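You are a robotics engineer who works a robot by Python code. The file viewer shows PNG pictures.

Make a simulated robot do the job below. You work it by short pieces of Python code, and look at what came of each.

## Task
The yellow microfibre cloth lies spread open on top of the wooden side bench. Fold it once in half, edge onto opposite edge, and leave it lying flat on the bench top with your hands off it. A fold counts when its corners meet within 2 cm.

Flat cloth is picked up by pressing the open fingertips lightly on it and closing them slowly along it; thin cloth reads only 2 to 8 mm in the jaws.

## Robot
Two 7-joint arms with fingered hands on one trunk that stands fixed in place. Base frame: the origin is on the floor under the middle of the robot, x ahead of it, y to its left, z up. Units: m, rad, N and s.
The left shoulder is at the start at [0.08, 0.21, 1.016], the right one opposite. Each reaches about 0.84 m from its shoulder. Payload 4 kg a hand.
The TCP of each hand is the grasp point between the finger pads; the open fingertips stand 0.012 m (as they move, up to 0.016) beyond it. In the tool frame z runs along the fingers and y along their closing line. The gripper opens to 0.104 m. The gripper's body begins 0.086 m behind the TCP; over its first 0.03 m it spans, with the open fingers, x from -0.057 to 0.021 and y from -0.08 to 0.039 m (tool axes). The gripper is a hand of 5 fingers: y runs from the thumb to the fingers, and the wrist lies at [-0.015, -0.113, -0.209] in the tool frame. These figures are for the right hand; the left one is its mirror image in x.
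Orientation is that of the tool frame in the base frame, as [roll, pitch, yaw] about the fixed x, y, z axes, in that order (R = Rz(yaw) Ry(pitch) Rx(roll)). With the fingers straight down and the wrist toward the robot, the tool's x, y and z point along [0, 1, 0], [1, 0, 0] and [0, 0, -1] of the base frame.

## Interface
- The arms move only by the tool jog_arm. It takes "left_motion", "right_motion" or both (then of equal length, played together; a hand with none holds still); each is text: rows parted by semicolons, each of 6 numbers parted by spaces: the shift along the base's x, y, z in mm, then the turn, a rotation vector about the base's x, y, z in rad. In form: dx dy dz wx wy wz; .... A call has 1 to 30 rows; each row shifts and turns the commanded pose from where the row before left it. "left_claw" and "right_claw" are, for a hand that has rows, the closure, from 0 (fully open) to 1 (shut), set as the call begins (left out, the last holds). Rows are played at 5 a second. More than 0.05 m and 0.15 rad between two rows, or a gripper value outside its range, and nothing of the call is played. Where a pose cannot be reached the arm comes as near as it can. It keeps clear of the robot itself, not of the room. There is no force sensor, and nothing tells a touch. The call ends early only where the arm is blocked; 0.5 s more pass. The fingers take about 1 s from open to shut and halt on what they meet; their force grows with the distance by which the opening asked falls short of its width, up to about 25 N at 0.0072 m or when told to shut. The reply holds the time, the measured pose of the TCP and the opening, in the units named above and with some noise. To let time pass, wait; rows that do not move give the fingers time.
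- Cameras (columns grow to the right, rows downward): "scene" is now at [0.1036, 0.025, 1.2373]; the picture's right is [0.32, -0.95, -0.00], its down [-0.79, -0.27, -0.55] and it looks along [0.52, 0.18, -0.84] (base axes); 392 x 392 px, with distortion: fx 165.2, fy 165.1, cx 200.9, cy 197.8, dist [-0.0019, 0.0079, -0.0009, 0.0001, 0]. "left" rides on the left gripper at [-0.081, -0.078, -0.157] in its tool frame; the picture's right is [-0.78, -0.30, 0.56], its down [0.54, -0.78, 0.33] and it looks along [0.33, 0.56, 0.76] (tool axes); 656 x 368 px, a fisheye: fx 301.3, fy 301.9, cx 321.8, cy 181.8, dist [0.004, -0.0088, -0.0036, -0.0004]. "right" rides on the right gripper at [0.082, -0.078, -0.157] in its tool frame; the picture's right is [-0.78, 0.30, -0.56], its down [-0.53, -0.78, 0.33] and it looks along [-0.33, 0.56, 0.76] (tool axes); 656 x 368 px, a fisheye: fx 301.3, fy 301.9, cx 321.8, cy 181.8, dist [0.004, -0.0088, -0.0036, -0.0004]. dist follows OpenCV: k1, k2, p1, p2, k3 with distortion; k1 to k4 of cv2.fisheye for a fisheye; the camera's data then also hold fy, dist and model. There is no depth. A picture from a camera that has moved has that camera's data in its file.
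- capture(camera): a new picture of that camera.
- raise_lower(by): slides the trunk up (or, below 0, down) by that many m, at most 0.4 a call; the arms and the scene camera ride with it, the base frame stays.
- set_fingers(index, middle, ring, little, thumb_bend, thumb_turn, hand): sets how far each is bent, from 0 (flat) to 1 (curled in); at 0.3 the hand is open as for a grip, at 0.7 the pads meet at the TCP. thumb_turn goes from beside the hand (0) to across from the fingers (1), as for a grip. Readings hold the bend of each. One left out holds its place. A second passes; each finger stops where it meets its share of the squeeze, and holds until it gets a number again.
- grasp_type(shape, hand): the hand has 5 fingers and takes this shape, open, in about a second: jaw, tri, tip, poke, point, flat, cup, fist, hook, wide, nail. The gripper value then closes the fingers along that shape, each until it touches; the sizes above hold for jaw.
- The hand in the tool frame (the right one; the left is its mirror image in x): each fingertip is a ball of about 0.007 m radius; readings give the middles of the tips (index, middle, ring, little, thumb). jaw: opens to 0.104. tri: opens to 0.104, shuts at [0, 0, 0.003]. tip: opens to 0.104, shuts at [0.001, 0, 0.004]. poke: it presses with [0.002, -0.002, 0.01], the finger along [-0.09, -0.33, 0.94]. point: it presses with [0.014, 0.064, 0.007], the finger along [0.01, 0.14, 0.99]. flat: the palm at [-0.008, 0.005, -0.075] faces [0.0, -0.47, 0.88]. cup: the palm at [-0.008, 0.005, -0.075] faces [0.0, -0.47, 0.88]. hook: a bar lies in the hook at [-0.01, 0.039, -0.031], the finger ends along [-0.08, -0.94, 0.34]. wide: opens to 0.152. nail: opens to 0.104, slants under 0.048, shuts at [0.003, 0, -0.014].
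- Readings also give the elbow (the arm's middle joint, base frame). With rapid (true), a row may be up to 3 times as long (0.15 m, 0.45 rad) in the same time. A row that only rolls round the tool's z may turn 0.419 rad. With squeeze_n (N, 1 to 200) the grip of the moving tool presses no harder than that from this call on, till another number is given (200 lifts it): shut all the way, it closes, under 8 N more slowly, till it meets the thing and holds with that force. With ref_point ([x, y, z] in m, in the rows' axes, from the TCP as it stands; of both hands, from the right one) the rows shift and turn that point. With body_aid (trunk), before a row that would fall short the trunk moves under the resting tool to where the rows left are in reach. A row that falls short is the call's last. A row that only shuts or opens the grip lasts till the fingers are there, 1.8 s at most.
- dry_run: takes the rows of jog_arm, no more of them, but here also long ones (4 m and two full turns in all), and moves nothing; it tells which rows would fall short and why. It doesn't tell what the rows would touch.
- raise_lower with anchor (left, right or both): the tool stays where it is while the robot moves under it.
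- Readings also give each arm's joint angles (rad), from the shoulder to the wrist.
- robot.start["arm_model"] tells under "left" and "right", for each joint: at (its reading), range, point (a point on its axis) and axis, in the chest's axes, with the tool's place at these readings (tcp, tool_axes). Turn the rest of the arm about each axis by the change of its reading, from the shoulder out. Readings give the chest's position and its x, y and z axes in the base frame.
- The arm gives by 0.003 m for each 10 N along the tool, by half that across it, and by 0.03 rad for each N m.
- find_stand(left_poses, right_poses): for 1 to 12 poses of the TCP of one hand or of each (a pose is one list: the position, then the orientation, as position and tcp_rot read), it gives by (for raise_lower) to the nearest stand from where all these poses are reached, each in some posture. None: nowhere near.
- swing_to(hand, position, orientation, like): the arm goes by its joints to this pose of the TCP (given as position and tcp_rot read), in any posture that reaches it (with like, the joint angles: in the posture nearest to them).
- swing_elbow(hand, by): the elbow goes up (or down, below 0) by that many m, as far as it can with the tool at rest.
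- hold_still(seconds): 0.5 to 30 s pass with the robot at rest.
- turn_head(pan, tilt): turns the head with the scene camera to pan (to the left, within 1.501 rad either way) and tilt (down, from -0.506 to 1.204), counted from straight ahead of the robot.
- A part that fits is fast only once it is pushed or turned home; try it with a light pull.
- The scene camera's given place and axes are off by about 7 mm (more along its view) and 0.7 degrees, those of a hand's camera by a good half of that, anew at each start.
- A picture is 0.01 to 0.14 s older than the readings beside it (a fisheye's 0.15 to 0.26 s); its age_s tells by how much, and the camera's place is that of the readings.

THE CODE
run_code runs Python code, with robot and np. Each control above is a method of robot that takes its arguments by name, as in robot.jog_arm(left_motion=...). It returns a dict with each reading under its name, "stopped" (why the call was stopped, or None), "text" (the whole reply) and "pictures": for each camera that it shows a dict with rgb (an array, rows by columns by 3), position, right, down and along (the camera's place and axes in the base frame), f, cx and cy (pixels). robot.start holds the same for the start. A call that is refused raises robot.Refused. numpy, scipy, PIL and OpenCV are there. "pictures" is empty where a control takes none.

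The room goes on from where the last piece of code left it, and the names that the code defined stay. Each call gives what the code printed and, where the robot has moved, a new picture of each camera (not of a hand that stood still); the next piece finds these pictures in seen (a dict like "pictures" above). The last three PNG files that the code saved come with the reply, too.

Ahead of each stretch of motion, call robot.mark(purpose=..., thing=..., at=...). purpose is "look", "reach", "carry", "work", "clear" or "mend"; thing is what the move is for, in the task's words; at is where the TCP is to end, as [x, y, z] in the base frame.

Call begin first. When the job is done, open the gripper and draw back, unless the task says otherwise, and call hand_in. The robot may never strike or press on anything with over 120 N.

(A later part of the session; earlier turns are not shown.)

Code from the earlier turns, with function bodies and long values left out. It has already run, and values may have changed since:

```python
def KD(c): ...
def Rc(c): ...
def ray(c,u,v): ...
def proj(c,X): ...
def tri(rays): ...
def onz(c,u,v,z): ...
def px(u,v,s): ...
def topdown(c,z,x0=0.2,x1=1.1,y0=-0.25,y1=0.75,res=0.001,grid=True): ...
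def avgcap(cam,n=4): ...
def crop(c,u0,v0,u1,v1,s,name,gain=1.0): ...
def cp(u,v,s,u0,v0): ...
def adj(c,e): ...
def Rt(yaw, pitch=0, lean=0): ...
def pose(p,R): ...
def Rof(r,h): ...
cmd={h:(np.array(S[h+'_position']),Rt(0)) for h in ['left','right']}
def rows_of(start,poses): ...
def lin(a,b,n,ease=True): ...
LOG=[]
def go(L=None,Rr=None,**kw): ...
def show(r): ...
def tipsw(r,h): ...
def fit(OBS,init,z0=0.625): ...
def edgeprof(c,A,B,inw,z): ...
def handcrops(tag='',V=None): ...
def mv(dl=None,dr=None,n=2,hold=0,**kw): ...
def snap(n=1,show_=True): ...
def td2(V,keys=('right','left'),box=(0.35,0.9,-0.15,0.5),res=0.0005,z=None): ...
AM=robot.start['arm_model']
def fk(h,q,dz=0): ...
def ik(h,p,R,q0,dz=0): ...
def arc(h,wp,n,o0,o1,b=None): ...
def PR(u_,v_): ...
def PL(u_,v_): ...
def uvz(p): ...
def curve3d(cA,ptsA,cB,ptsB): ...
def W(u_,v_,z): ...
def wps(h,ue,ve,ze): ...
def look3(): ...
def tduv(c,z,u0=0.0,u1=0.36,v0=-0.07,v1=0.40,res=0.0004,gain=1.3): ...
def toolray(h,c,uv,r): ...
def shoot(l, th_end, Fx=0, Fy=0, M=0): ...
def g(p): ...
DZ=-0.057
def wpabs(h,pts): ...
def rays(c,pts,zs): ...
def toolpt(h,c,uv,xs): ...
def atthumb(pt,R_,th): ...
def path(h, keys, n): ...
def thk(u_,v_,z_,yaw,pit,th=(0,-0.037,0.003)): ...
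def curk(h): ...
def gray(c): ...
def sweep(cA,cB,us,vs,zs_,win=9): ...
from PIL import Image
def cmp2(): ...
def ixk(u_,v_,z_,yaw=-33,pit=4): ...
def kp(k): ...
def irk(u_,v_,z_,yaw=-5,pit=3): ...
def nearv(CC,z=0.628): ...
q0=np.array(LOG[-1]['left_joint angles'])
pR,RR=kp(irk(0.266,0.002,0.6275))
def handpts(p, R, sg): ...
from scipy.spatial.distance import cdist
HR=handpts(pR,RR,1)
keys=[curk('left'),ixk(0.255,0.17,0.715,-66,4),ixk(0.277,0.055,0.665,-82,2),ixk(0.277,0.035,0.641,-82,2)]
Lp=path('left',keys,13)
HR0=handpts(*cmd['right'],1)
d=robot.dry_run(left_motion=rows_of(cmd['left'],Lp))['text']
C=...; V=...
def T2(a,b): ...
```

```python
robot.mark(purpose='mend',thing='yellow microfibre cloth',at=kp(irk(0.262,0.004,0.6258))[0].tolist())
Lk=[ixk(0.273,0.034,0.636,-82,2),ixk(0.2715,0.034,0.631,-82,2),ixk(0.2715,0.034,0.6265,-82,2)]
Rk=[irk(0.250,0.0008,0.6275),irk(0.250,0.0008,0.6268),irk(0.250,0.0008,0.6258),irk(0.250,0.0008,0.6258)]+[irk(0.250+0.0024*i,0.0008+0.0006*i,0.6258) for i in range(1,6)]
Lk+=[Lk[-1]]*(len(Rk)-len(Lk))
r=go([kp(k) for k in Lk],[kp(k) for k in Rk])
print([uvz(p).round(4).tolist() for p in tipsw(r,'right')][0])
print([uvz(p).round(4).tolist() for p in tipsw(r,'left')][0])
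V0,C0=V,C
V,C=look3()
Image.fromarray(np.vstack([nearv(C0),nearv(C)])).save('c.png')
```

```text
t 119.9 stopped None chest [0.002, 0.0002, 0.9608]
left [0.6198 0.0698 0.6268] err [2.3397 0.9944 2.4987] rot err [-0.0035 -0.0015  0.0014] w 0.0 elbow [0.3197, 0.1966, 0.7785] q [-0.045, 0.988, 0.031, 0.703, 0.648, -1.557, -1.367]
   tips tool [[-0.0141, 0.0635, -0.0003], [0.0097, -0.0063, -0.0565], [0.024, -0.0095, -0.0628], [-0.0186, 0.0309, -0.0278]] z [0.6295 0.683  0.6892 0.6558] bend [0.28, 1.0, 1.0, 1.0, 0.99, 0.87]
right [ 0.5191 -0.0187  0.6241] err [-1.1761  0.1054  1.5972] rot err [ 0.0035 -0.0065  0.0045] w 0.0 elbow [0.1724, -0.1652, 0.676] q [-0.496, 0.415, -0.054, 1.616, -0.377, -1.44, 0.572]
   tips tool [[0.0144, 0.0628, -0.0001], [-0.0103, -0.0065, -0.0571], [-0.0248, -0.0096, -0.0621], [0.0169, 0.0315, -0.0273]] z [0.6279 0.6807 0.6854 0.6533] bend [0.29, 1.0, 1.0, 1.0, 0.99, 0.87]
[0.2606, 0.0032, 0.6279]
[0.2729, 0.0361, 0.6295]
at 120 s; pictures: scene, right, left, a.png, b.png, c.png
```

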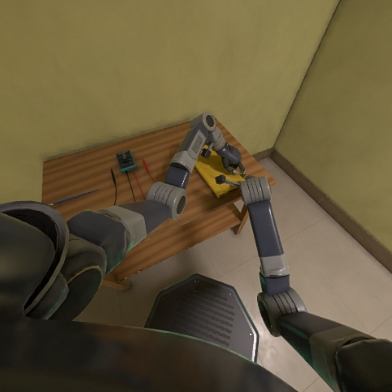

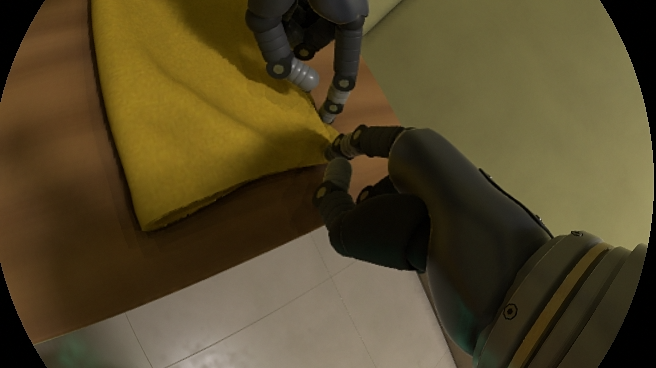

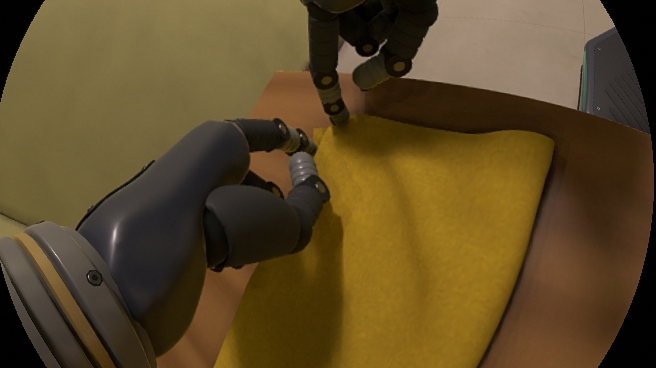

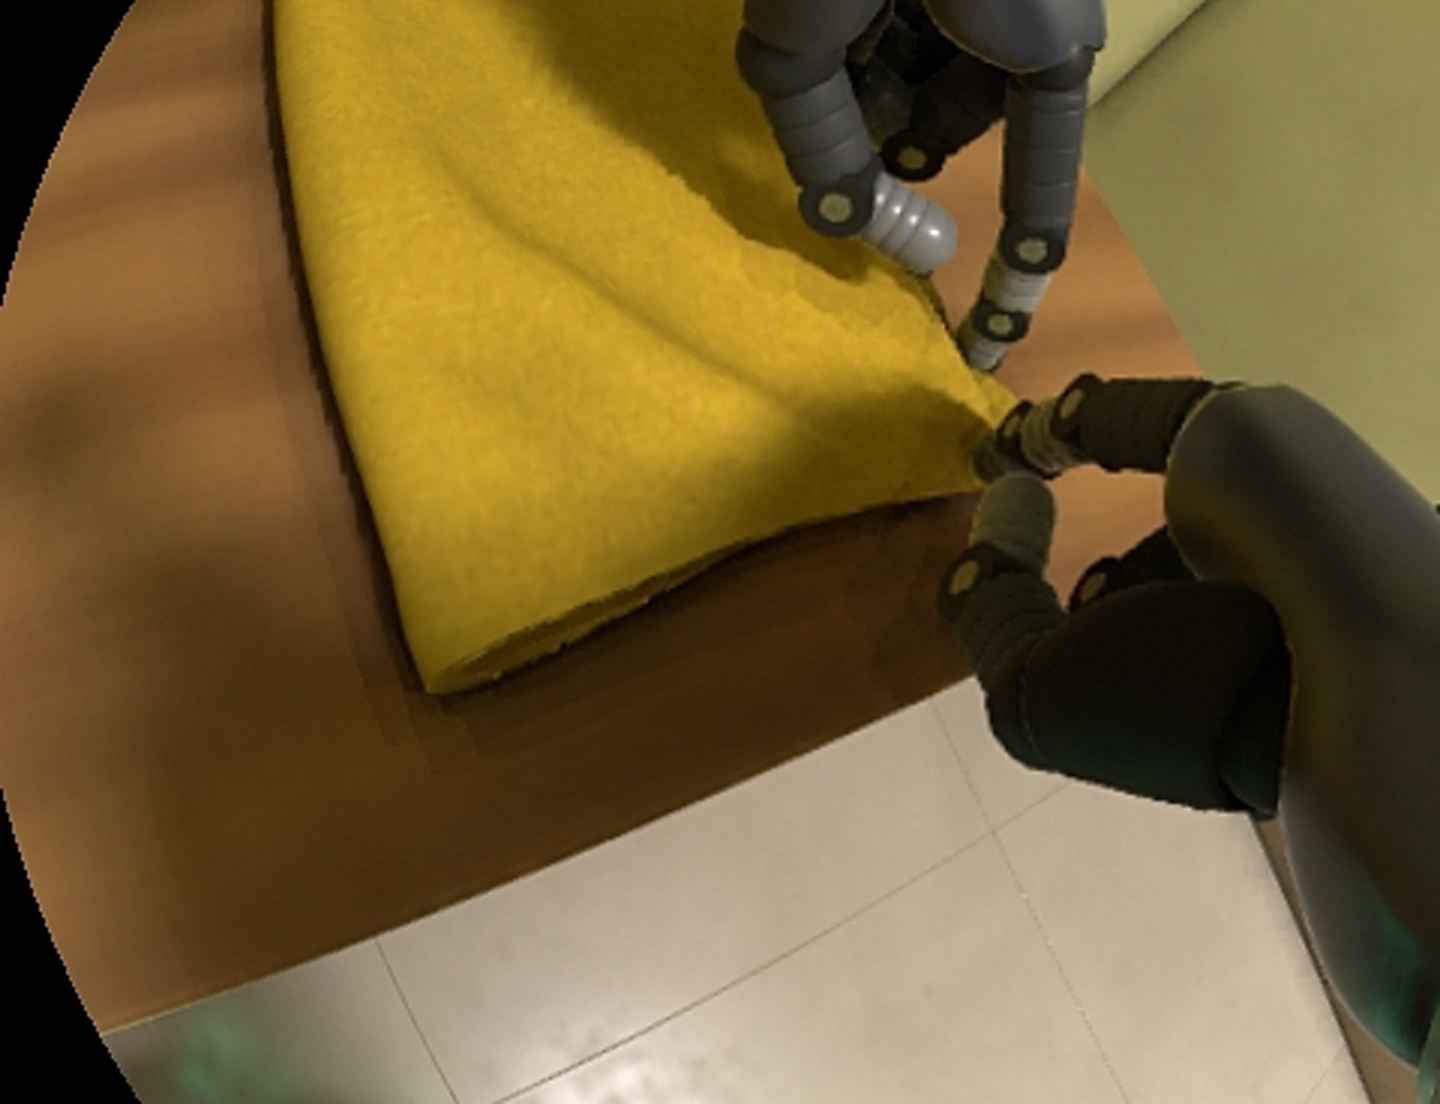

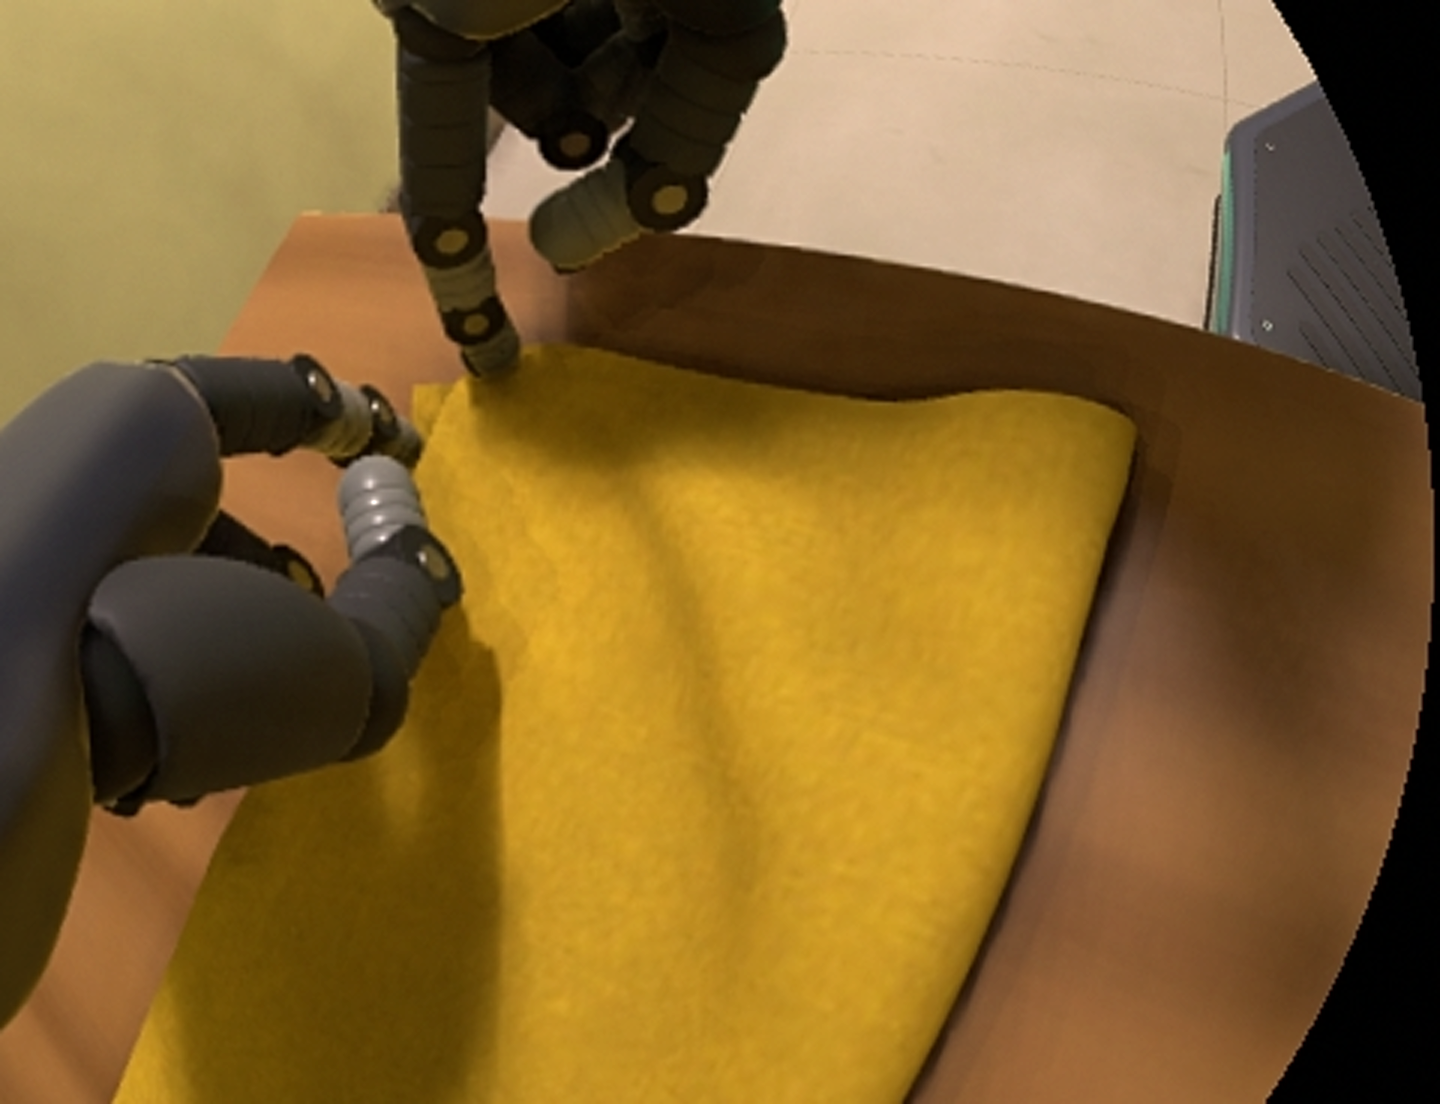

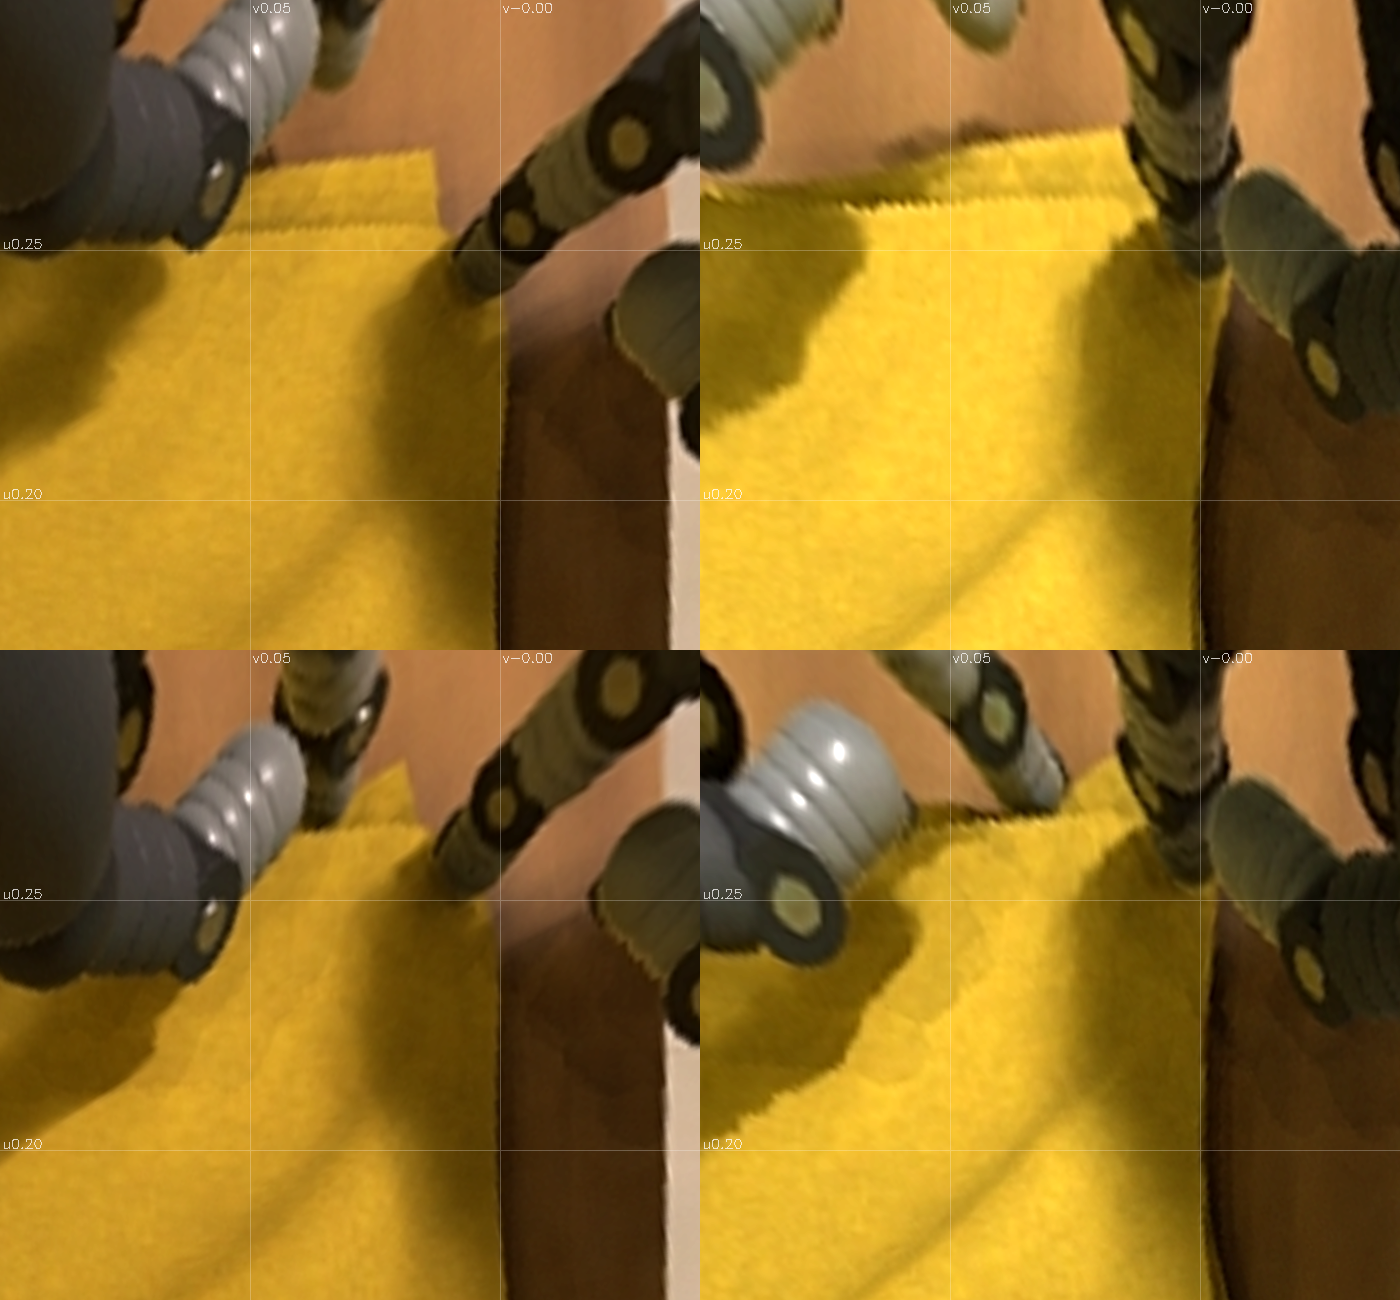

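```python
robot.mark(purpose='mend',thing='yellow microfibre cloth',at=kp(irk(0.252,-0.016,0.636))[0].tolist())
Rk=[irk(0.262,0.0038,0.630),irk(0.262,0.0035,0.638),irk(0.260,-0.002,0.643),irk(0.255,-0.012,0.642),irk(0.252,-0.016,0.636)]
r=go(None,[kp(k) for k in Rk])
print([uvz(p).round(4).tolist() for p in tipsw(r,'right')][0])
print([uvz(p).round(4).tolist() for p in tipsw(r,'left')][0])
V0,C0=V,C
V,C=look3()
Image.fromarray(np.vstack([nearv(C0),nearv(C)])).save('c.png')
```

```text
t 121.3 stopped None chest [0.0023, 0.0, 0.9608]
left [0.6197 0.0697 0.627 ] err [2.2397 0.8944 2.6987] rot err [-0.0035 -0.0015  0.0014] w 0.0 elbow [0.3197, 0.1966, 0.7785] q [-0.047, 0.986, 0.031, 0.709, 0.648, -1.559, -1.365]
   tips tool [[-0.0141, 0.0635, -0.0003], [0.0097, -0.0063, -0.0565], [0.024, -0.0095, -0.0628], [-0.0186, 0.0309, -0.0278]] z [0.6297 0.6832 0.6894 0.656 ] bend [0.28, 1.0, 1.0, 1.0, 0.99, 0.87]
right [ 0.4997 -0.0255  0.6325] err [ 0.4957  0.235  -0.2028] rot err [0.0011 0.0007 0.0025] w 0.0 elbow [0.1608, -0.1683, 0.6732] q [-0.503, 0.374, -0.058, 1.707, -0.379, -1.494, 0.562]
   tips tool [[0.0144, 0.0628, -0.0001], [-0.0103, -0.0065, -0.0571], [-0.0248, -0.0096, -0.0621], [0.0169, 0.0315, -0.0273]] z [0.6359 0.6892 0.694  0.6614] bend [0.28, 1.0, 1.0, 1.0, 0.99, 0.87]
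[0.2518, -0.0154, 0.6359]
[0.2729, 0.036, 0.6297]
at 121 s; pictures: scene, right, a.png, b.png, c.png
```

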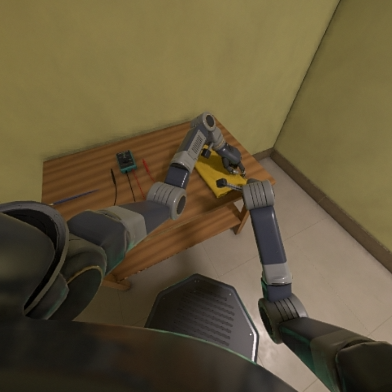

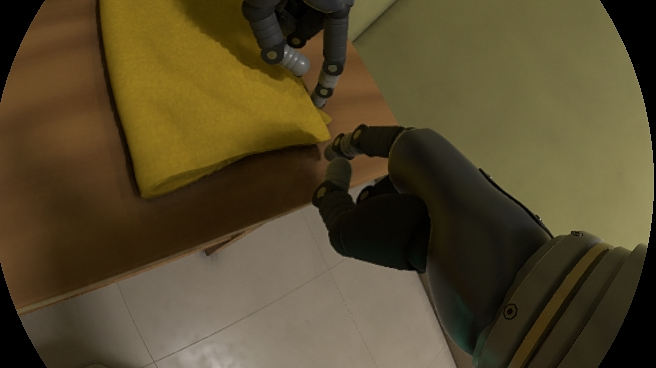

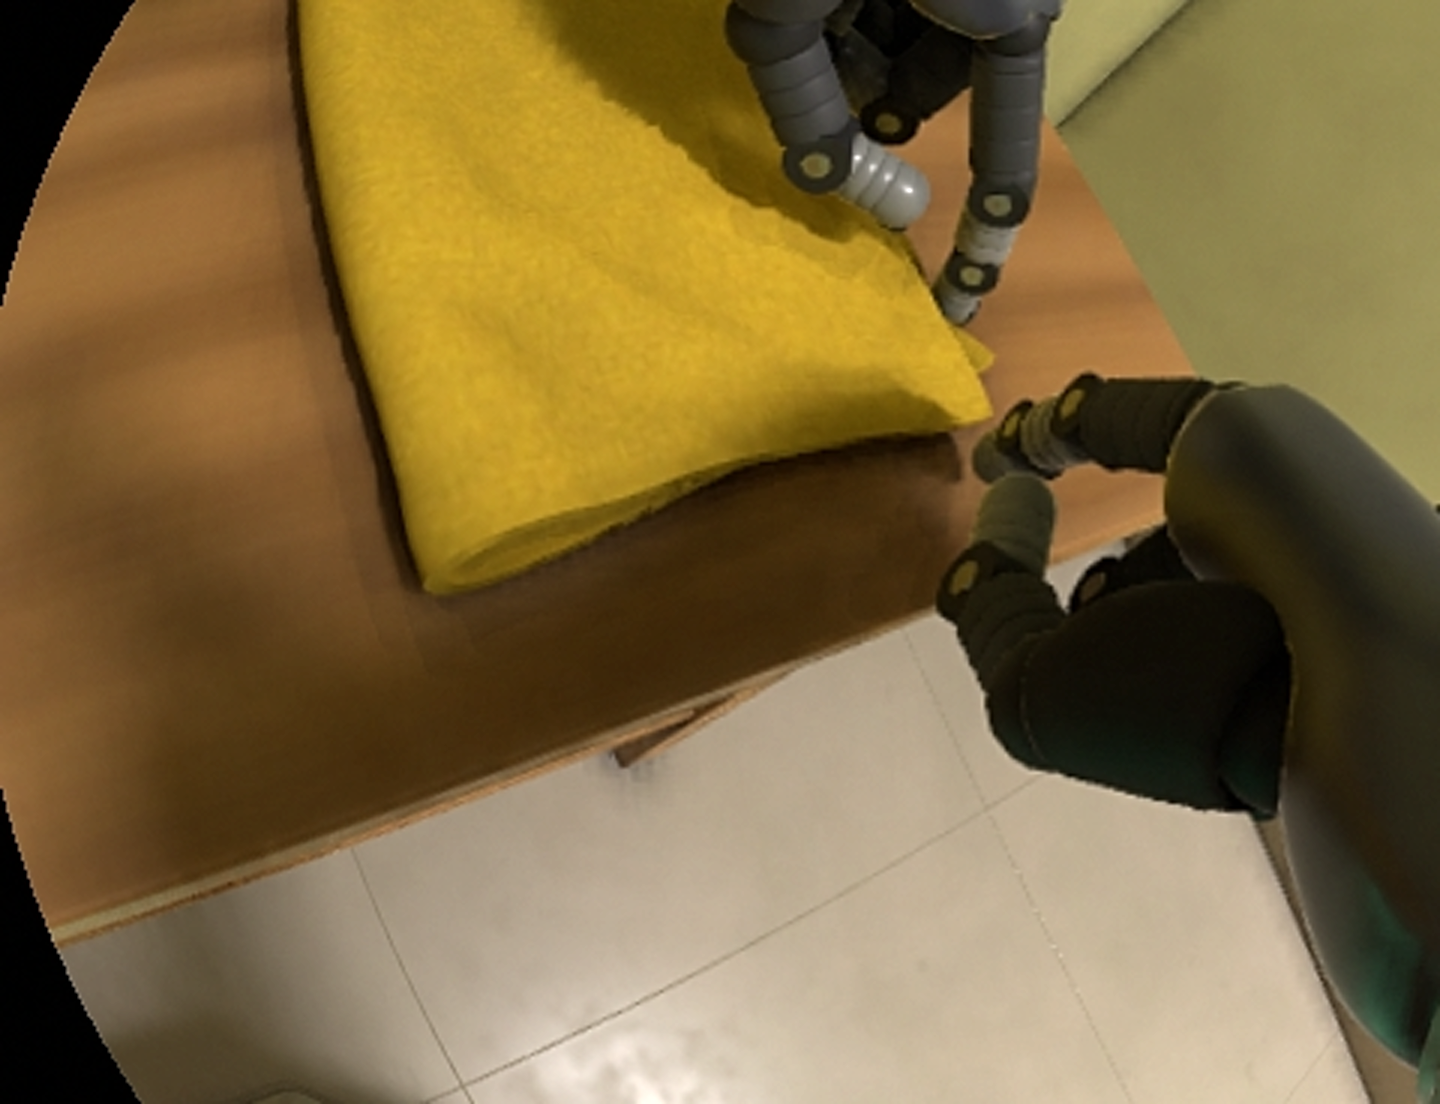

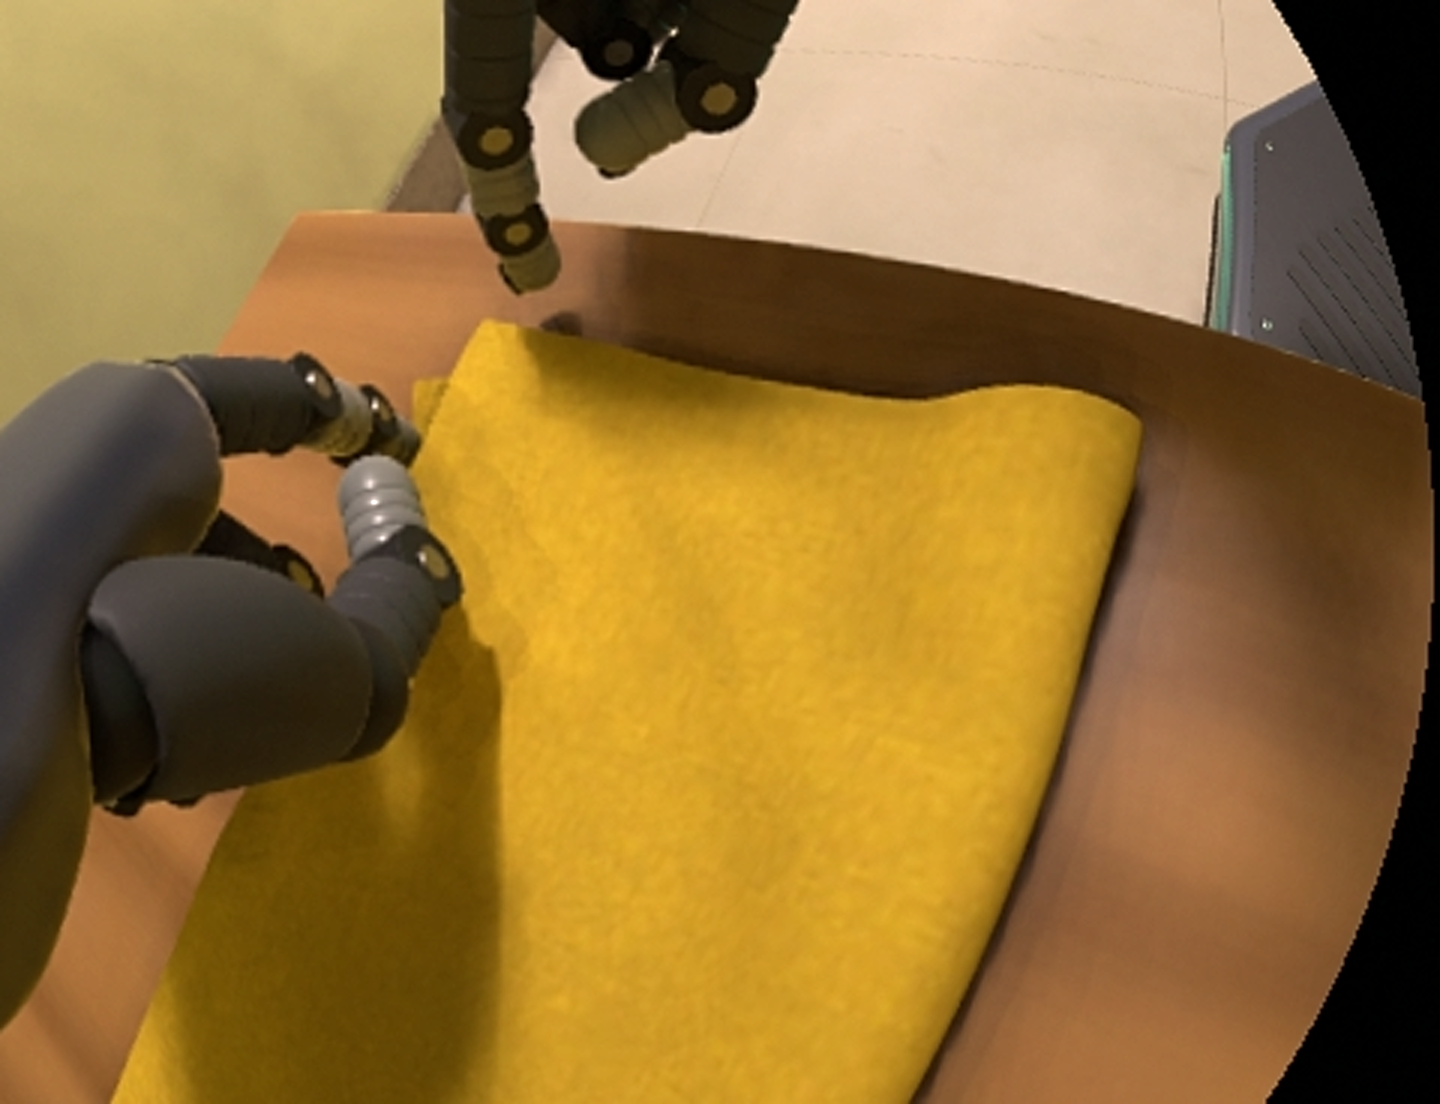

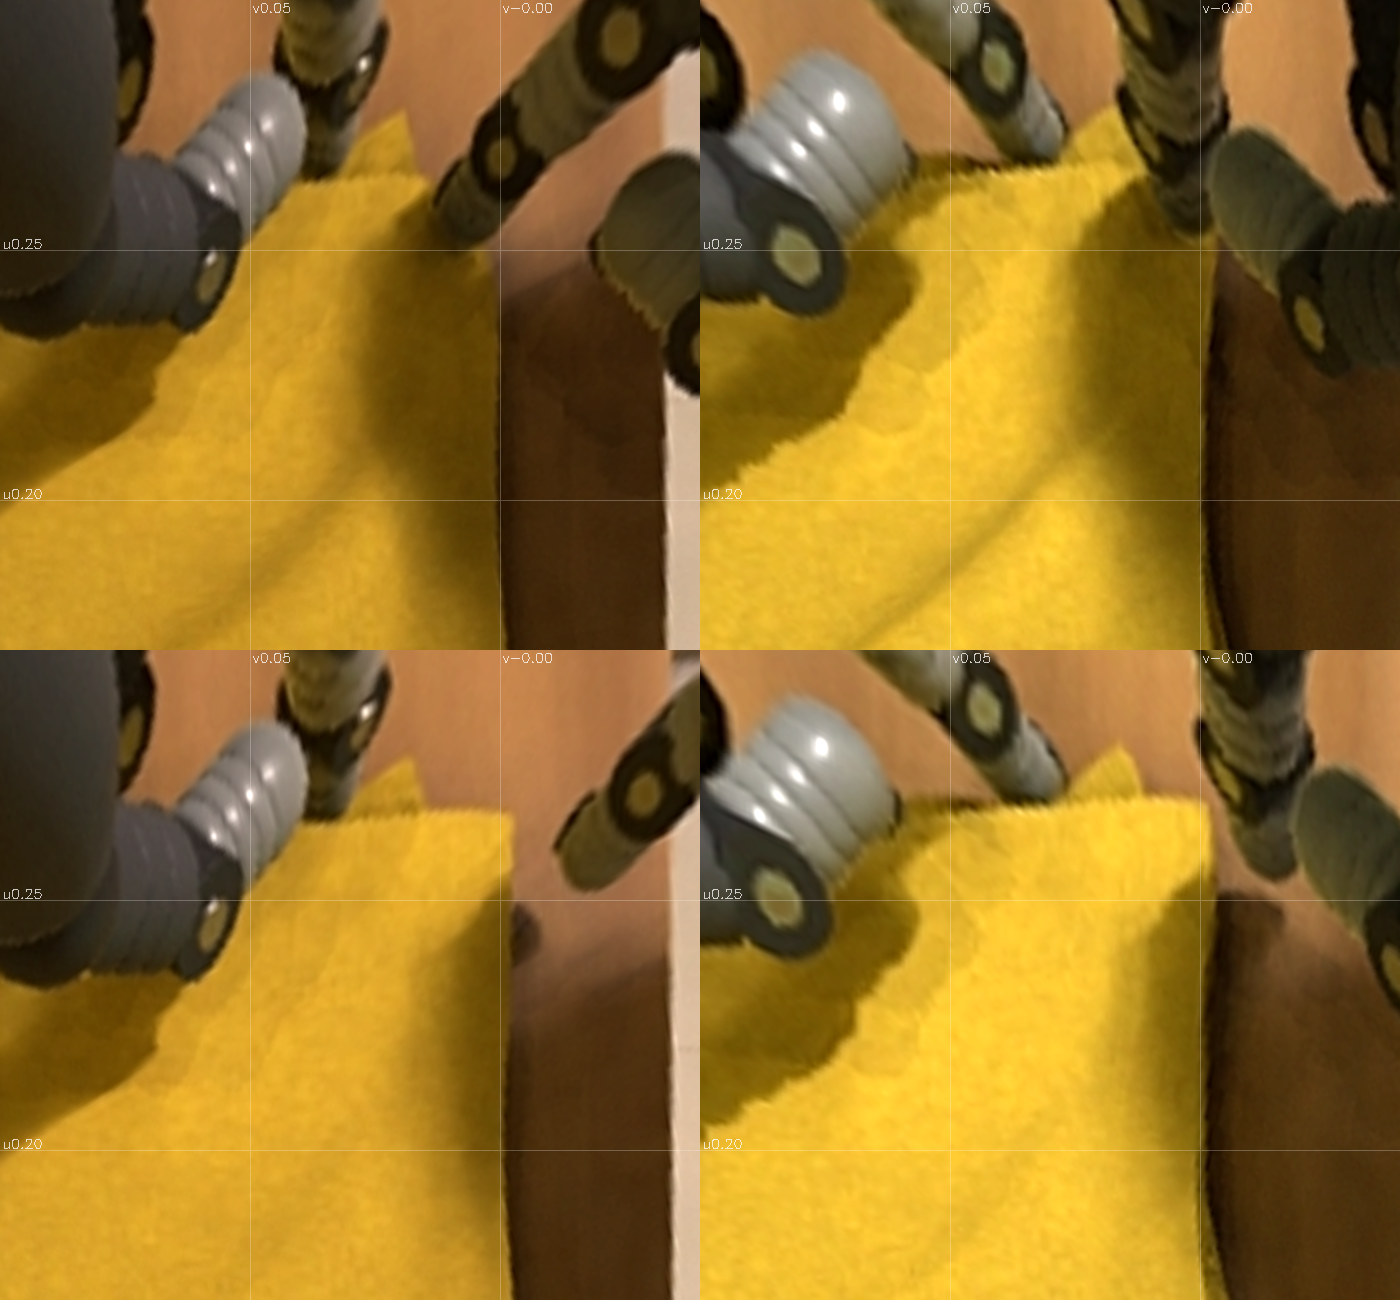

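```python
print('top corner',T2((992,412),(485,320)))
print('bottom corner',T2((995,357),(413,381)))
print('R tip',T2((995,458),(533,268)))
print('L tip',T2((957,305),(405,445)))
print('fold end',T2((425,585),(1140,430)))
crop(V['left'],295,80,385,170,12,'a.png',1.8); crop(V['right'],280,80,370,170,12,'b.png',1.7)
```

```text
top corner (array([ 0.2658, -0.0015,  0.63  ]), [0.001, 0.001])
bottom corner (array([0.2834, 0.0168, 0.625 ]), [0.0006, 0.0006])
R tip (array([ 0.2549, -0.0152,  0.6343]), [0.0008, 0.0008])
L tip (array([0.2753, 0.0336, 0.6264]), [0.002, 0.002])
fold end (array([ 0.1181, -0.0093,  0.6305]), [0.0015, 0.0015])
at 121 s; pictures: a.png, b.png
```

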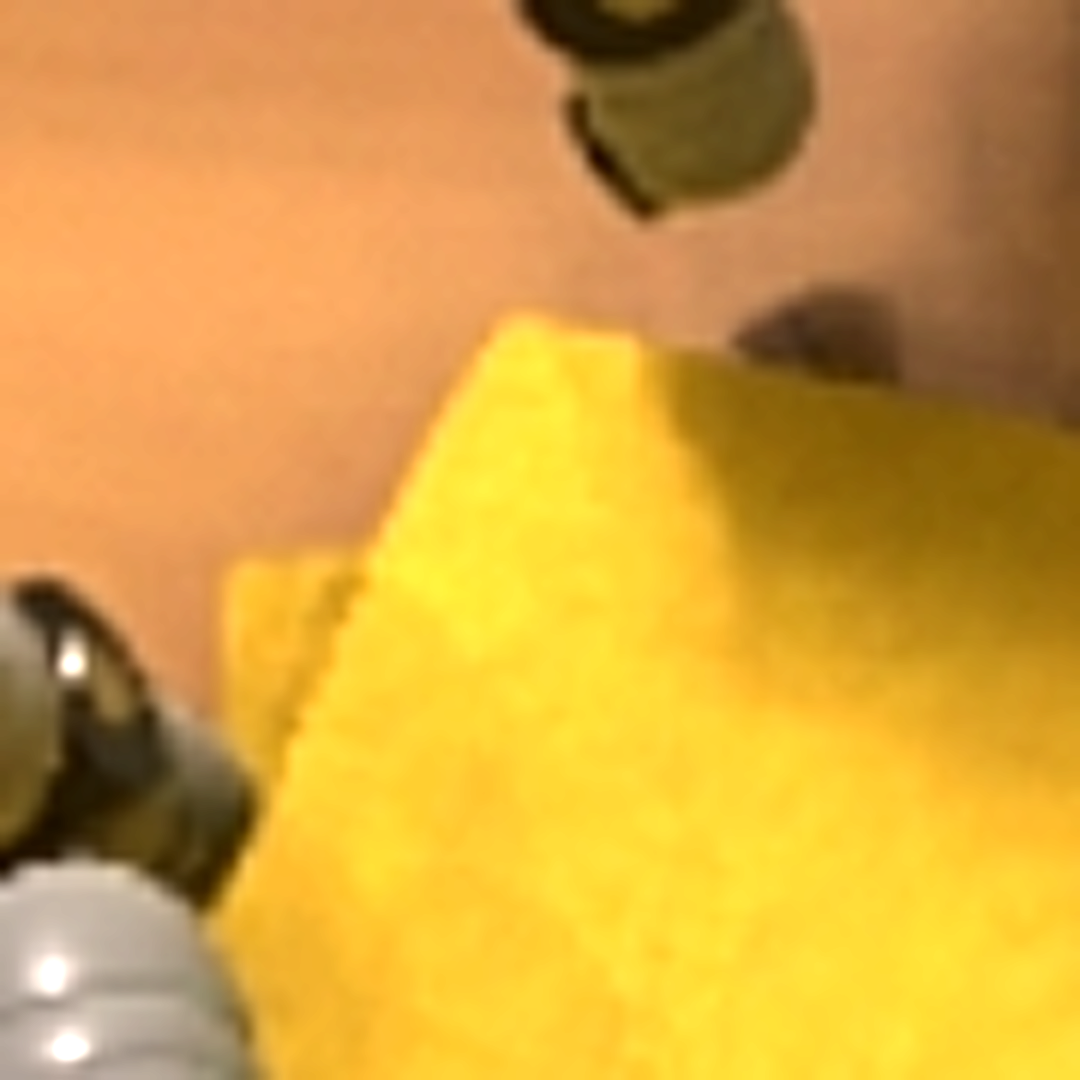

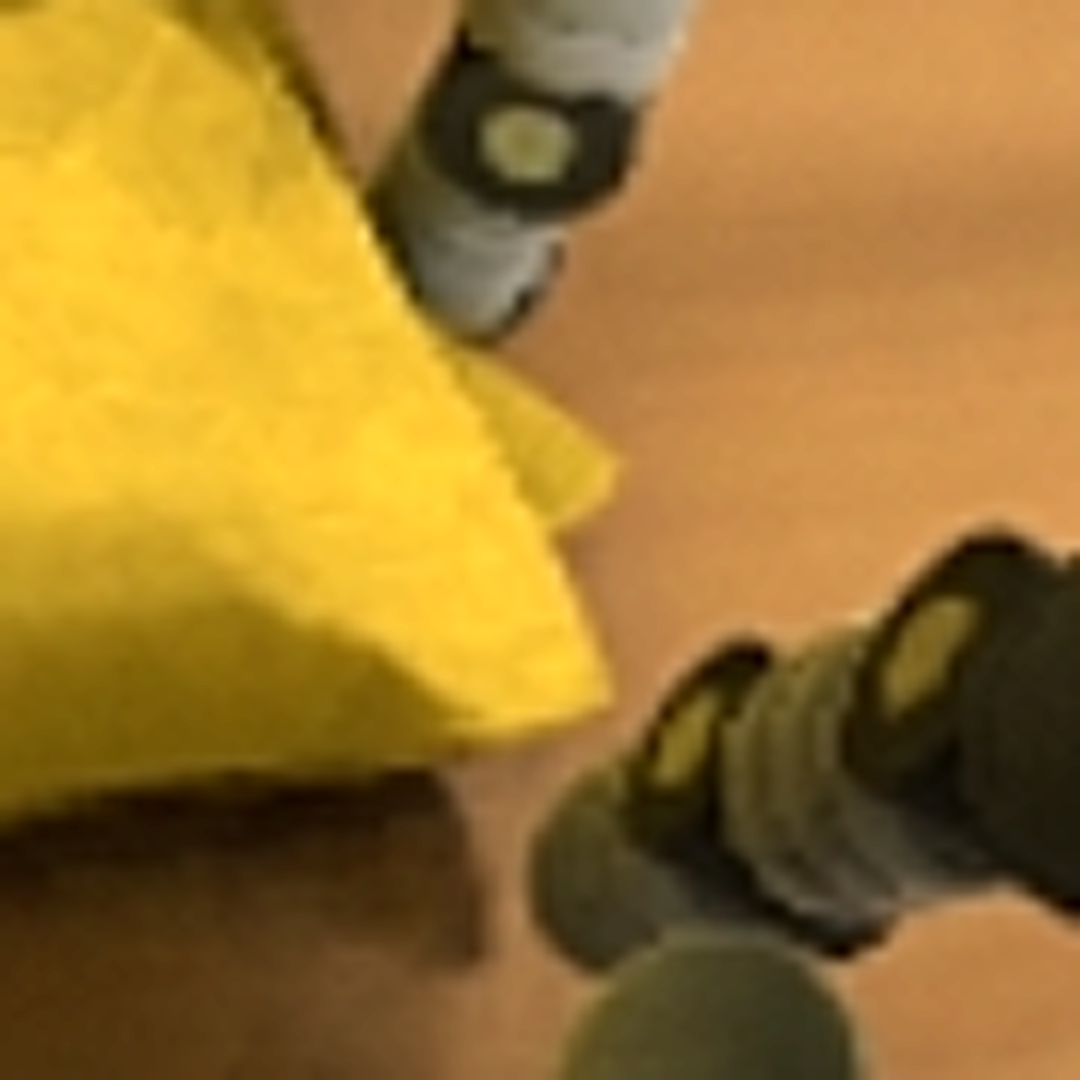

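```python
rl=LOG[-1]
tl=tipsw(rl,'left')[0]; tr_=tipsw(rl,'right')[0]
for k in ('left','right'):
    print(k,'proj L tip',(proj(C[k],tl[None])[0]-([176,0] if k=='left' else [0,0]))*3+1,'R tip',(proj(C[k],tr_[None])[0]-([176,0] if k=='left' else [0,0]))*3+1)
print('left cam'); rays(C['left'],[PL(405,445)],[0.6297]); rays(C['left'],[PL(413,381),PL(447,378),PL(413,420)],[0.6235,0.625]); rays(C['left'],[PL(485,320),PL(530,330),PL(600,347)],[0.628,0.630]); rays(C['left'],[PL(533,268)],[0.6359])
print('right cam'); rays(C['right'],[PR(957,305)],[0.6297]); rays(C['right'],[PR(995,357),PR(977,373),PR(955,328)],[0.6235,0.625]); rays(C['right'],[PR(992,412),PR(955,425),PR(900,434)],[0.628,0.630]); rays(C['right'],[PR(995,458)],[0.6359])
```

```text
left proj L tip [391.5746 445.252 ] R tip [537.3101 263.3218]
right proj L tip [947.6932 294.5796] R tip [987.1511 459.1727]
left cam
   [[0.269, 0.035, 0.63]]
   [[0.284, 0.016, 0.624], [0.282, 0.017, 0.625]]
   [[0.273, 0.013, 0.624], [0.272, 0.014, 0.625]]
   [[0.277, 0.027, 0.624], [0.275, 0.027, 0.625]]
   [[0.266, -0.002, 0.628], [0.264, -0.001, 0.63]]
   [[0.251, -0.002, 0.628], [0.249, -0.001, 0.63]]
   [[0.23, -0.001, 0.628], [0.229, 0.0, 0.63]]
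   [[0.252, -0.014, 0.636]]
right cam
   [[0.274, 0.032, 0.63]]
   [[0.286, 0.018, 0.624], [0.284, 0.017, 0.625]]
   [[0.276, 0.013, 0.624], [0.274, 0.013, 0.625]]
   [[0.276, 0.028, 0.624], [0.275, 0.028, 0.625]]
   [[0.27, -0.001, 0.628], [0.267, -0.001, 0.63]]
   [[0.255, -0.002, 0.628], [0.253, -0.003, 0.63]]
   [[0.236, -0.001, 0.628], [0.235, -0.002, 0.63]]
   [[0.254, -0.016, 0.636]]
at 121 s; pictures: none, as the robot has not moved
```

```python
pRr=np.array(rl['right_position']); RRr=Rof(rl,'right')
J=[]
for a,b in (((995,458),(533,268)),((1014,428),(518,230)),((1074,400),(497,138)),((1190,420),(487,30))):
    X,e=tri([ray(C['right'],*PR(*a)),ray(C['left'],*PL(*b))]); t=RRr.T@(X-pRr); print(t.round(4),e); J.append(t)
J=np.array(J); J=J-J[0]+np.array([0.0144,0.0628,0]); J[:,0]=0.0144; print(J.round(4))
Jd=np.vstack([np.linspace(J[i],J[i+1],6) for i in range(3)]+[np.linspace(J[3],[0.012,0.03,-0.10],5)])
def fing(k,sg): p,R=kp(k); return p+(Jd*[sg,1,1])@R.T
for pl,pr in ((2,3),(5,10),(6,12)):
    for uu in (0.258,0.268,0.276):
        kl=ixk(0.2795,0.022,0.629,-82,pl); kr=irk(uu,0.0,0.628,-5,pr)
        D=cdist(fing(kl,-1),fing(kr,1)); i,j=np.unravel_index(D.argmin(),D.shape)
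        camL=kp(kl)[0]+kp(kl)[1]@np.array([-0.081,-0.078,-0.157]); camR=kp(kr)[0]+kp(kr)[1]@np.array([0.082,-0.078,-0.157])
        print(pl,pr,uu,'finger',D.min().round(4),i,j,'hull',cdist(handpts(*kp(kl),-1)[:180],handpts(*kp(kr),1)[:180]).min().round(3),'cams',np.linalg.norm(camL-camR).round(3))
```

```text
[0.0125 0.0652 0.0016] [0.0008, 0.0008]
[ 0.018   0.061  -0.0156] [0.0006, 0.0006]
[ 0.0192  0.0526 -0.041 ] [0.0009, 0.0009]
[ 0.0061  0.0447 -0.0596] [0.0036, 0.0036]
[[ 0.0144  0.0628  0.    ]
 [ 0.0144  0.0585 -0.0171]
 [ 0.0144  0.0501 -0.0426]
 [ 0.0144  0.0423 -0.0612]]
2 3 0.258 finger 0.0306 0 0 hull 0.033 cams 0.103
2 3 0.268 finger 0.0247 0 0 hull 0.028 cams 0.101
2 3 0.276 finger 0.0221 0 0 hull 0.025 cams 0.101
5 10 0.258 finger 0.0306 0 0 hull 0.035 cams 0.121
5 10 0.268 finger 0.0247 0 0 hull 0.029 cams 0.119
5 10 0.276 finger 0.0221 0 0 hull 0.027 cams 0.118
6 12 0.258 finger 0.0306 0 0 hull 0.035 cams 0.126
6 12 0.268 finger 0.0247 0 0 hull 0.03 cams 0.124
6 12 0.276 finger 0.0221 0 0 hull 0.027 cams 0.123
at 121 s; pictures: none, as the robot has not moved
```

```python
robot.mark(purpose='mend',thing='yellow microfibre cloth',at=kp(ixk(0.2785,0.0215,0.635,-82,2))[0].tolist())
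Lk=[ixk(0.2725,0.034,0.632,-82,2),ixk(0.2745,0.032,0.639,-82,2),ixk(0.2775,0.025,0.640,-82,2),ixk(0.2785,0.0215,0.636,-82,2)]
Rk=[irk(0.252,-0.015,0.640,-5,4),irk(0.253,-0.009,0.644,-5,5),irk(0.254,-0.002,0.644,-5,6),irk(0.254,0.0015,0.641,-5,6)]
r=go([kp(k) for k in Lk],[kp(k) for k in Rk])
print([uvz(p).round(4).tolist() for p in tipsw(r,'right')][0])
print([uvz(p).round(4).tolist() for p in tipsw(r,'left')][0])
V0,C0=V,C
V,C=look3()
Image.fromarray(np.vstack([nearv(C0),nearv(C)])).save('c.png')
```

```text
t 122.5 stopped None chest [0.0025, 0.0001, 0.9608]
left [0.6132 0.0549 0.6358] err [-0.3712 -0.1171  1.9987] rot err [-0.0039  0.0015  0.0034] w 0.0958 elbow [0.3183, 0.192, 0.773] q [-0.073, 0.979, 0.028, 0.752, 0.644, -1.573, -1.321]
   tips tool [[-0.0138, 0.062, 0.0003], [0.0097, -0.0063, -0.0565], [0.024, -0.0095, -0.0628], [-0.0186, 0.0309, -0.0278]] z [0.6379 0.692  0.6981 0.6648] bend [0.3, 1.0, 1.0, 1.0, 0.99, 0.87]
right [ 0.5137 -0.0151  0.635 ] err [ 0.4493 -0.3026  0.5853] rot err [ 0.0029 -0.0011  0.0005] w 0.0 elbow [0.1606, -0.1607, 0.6738] q [-0.518, 0.393, -0.075, 1.663, -0.419, -1.44, 0.606]
   tips tool [[0.0144, 0.0628, -0.0001], [-0.0103, -0.0065, -0.0571], [-0.0248, -0.0096, -0.0621], [0.0169, 0.0315, -0.0273]] z [0.6418 0.6911 0.6957 0.6655] bend [0.28, 1.0, 1.0, 1.0, 0.99, 0.87]
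[0.2542, 0.0016, 0.6418]
[0.2779, 0.0221, 0.6379]
at 122 s; pictures: scene, right, left, a.png, b.png, c.png
```

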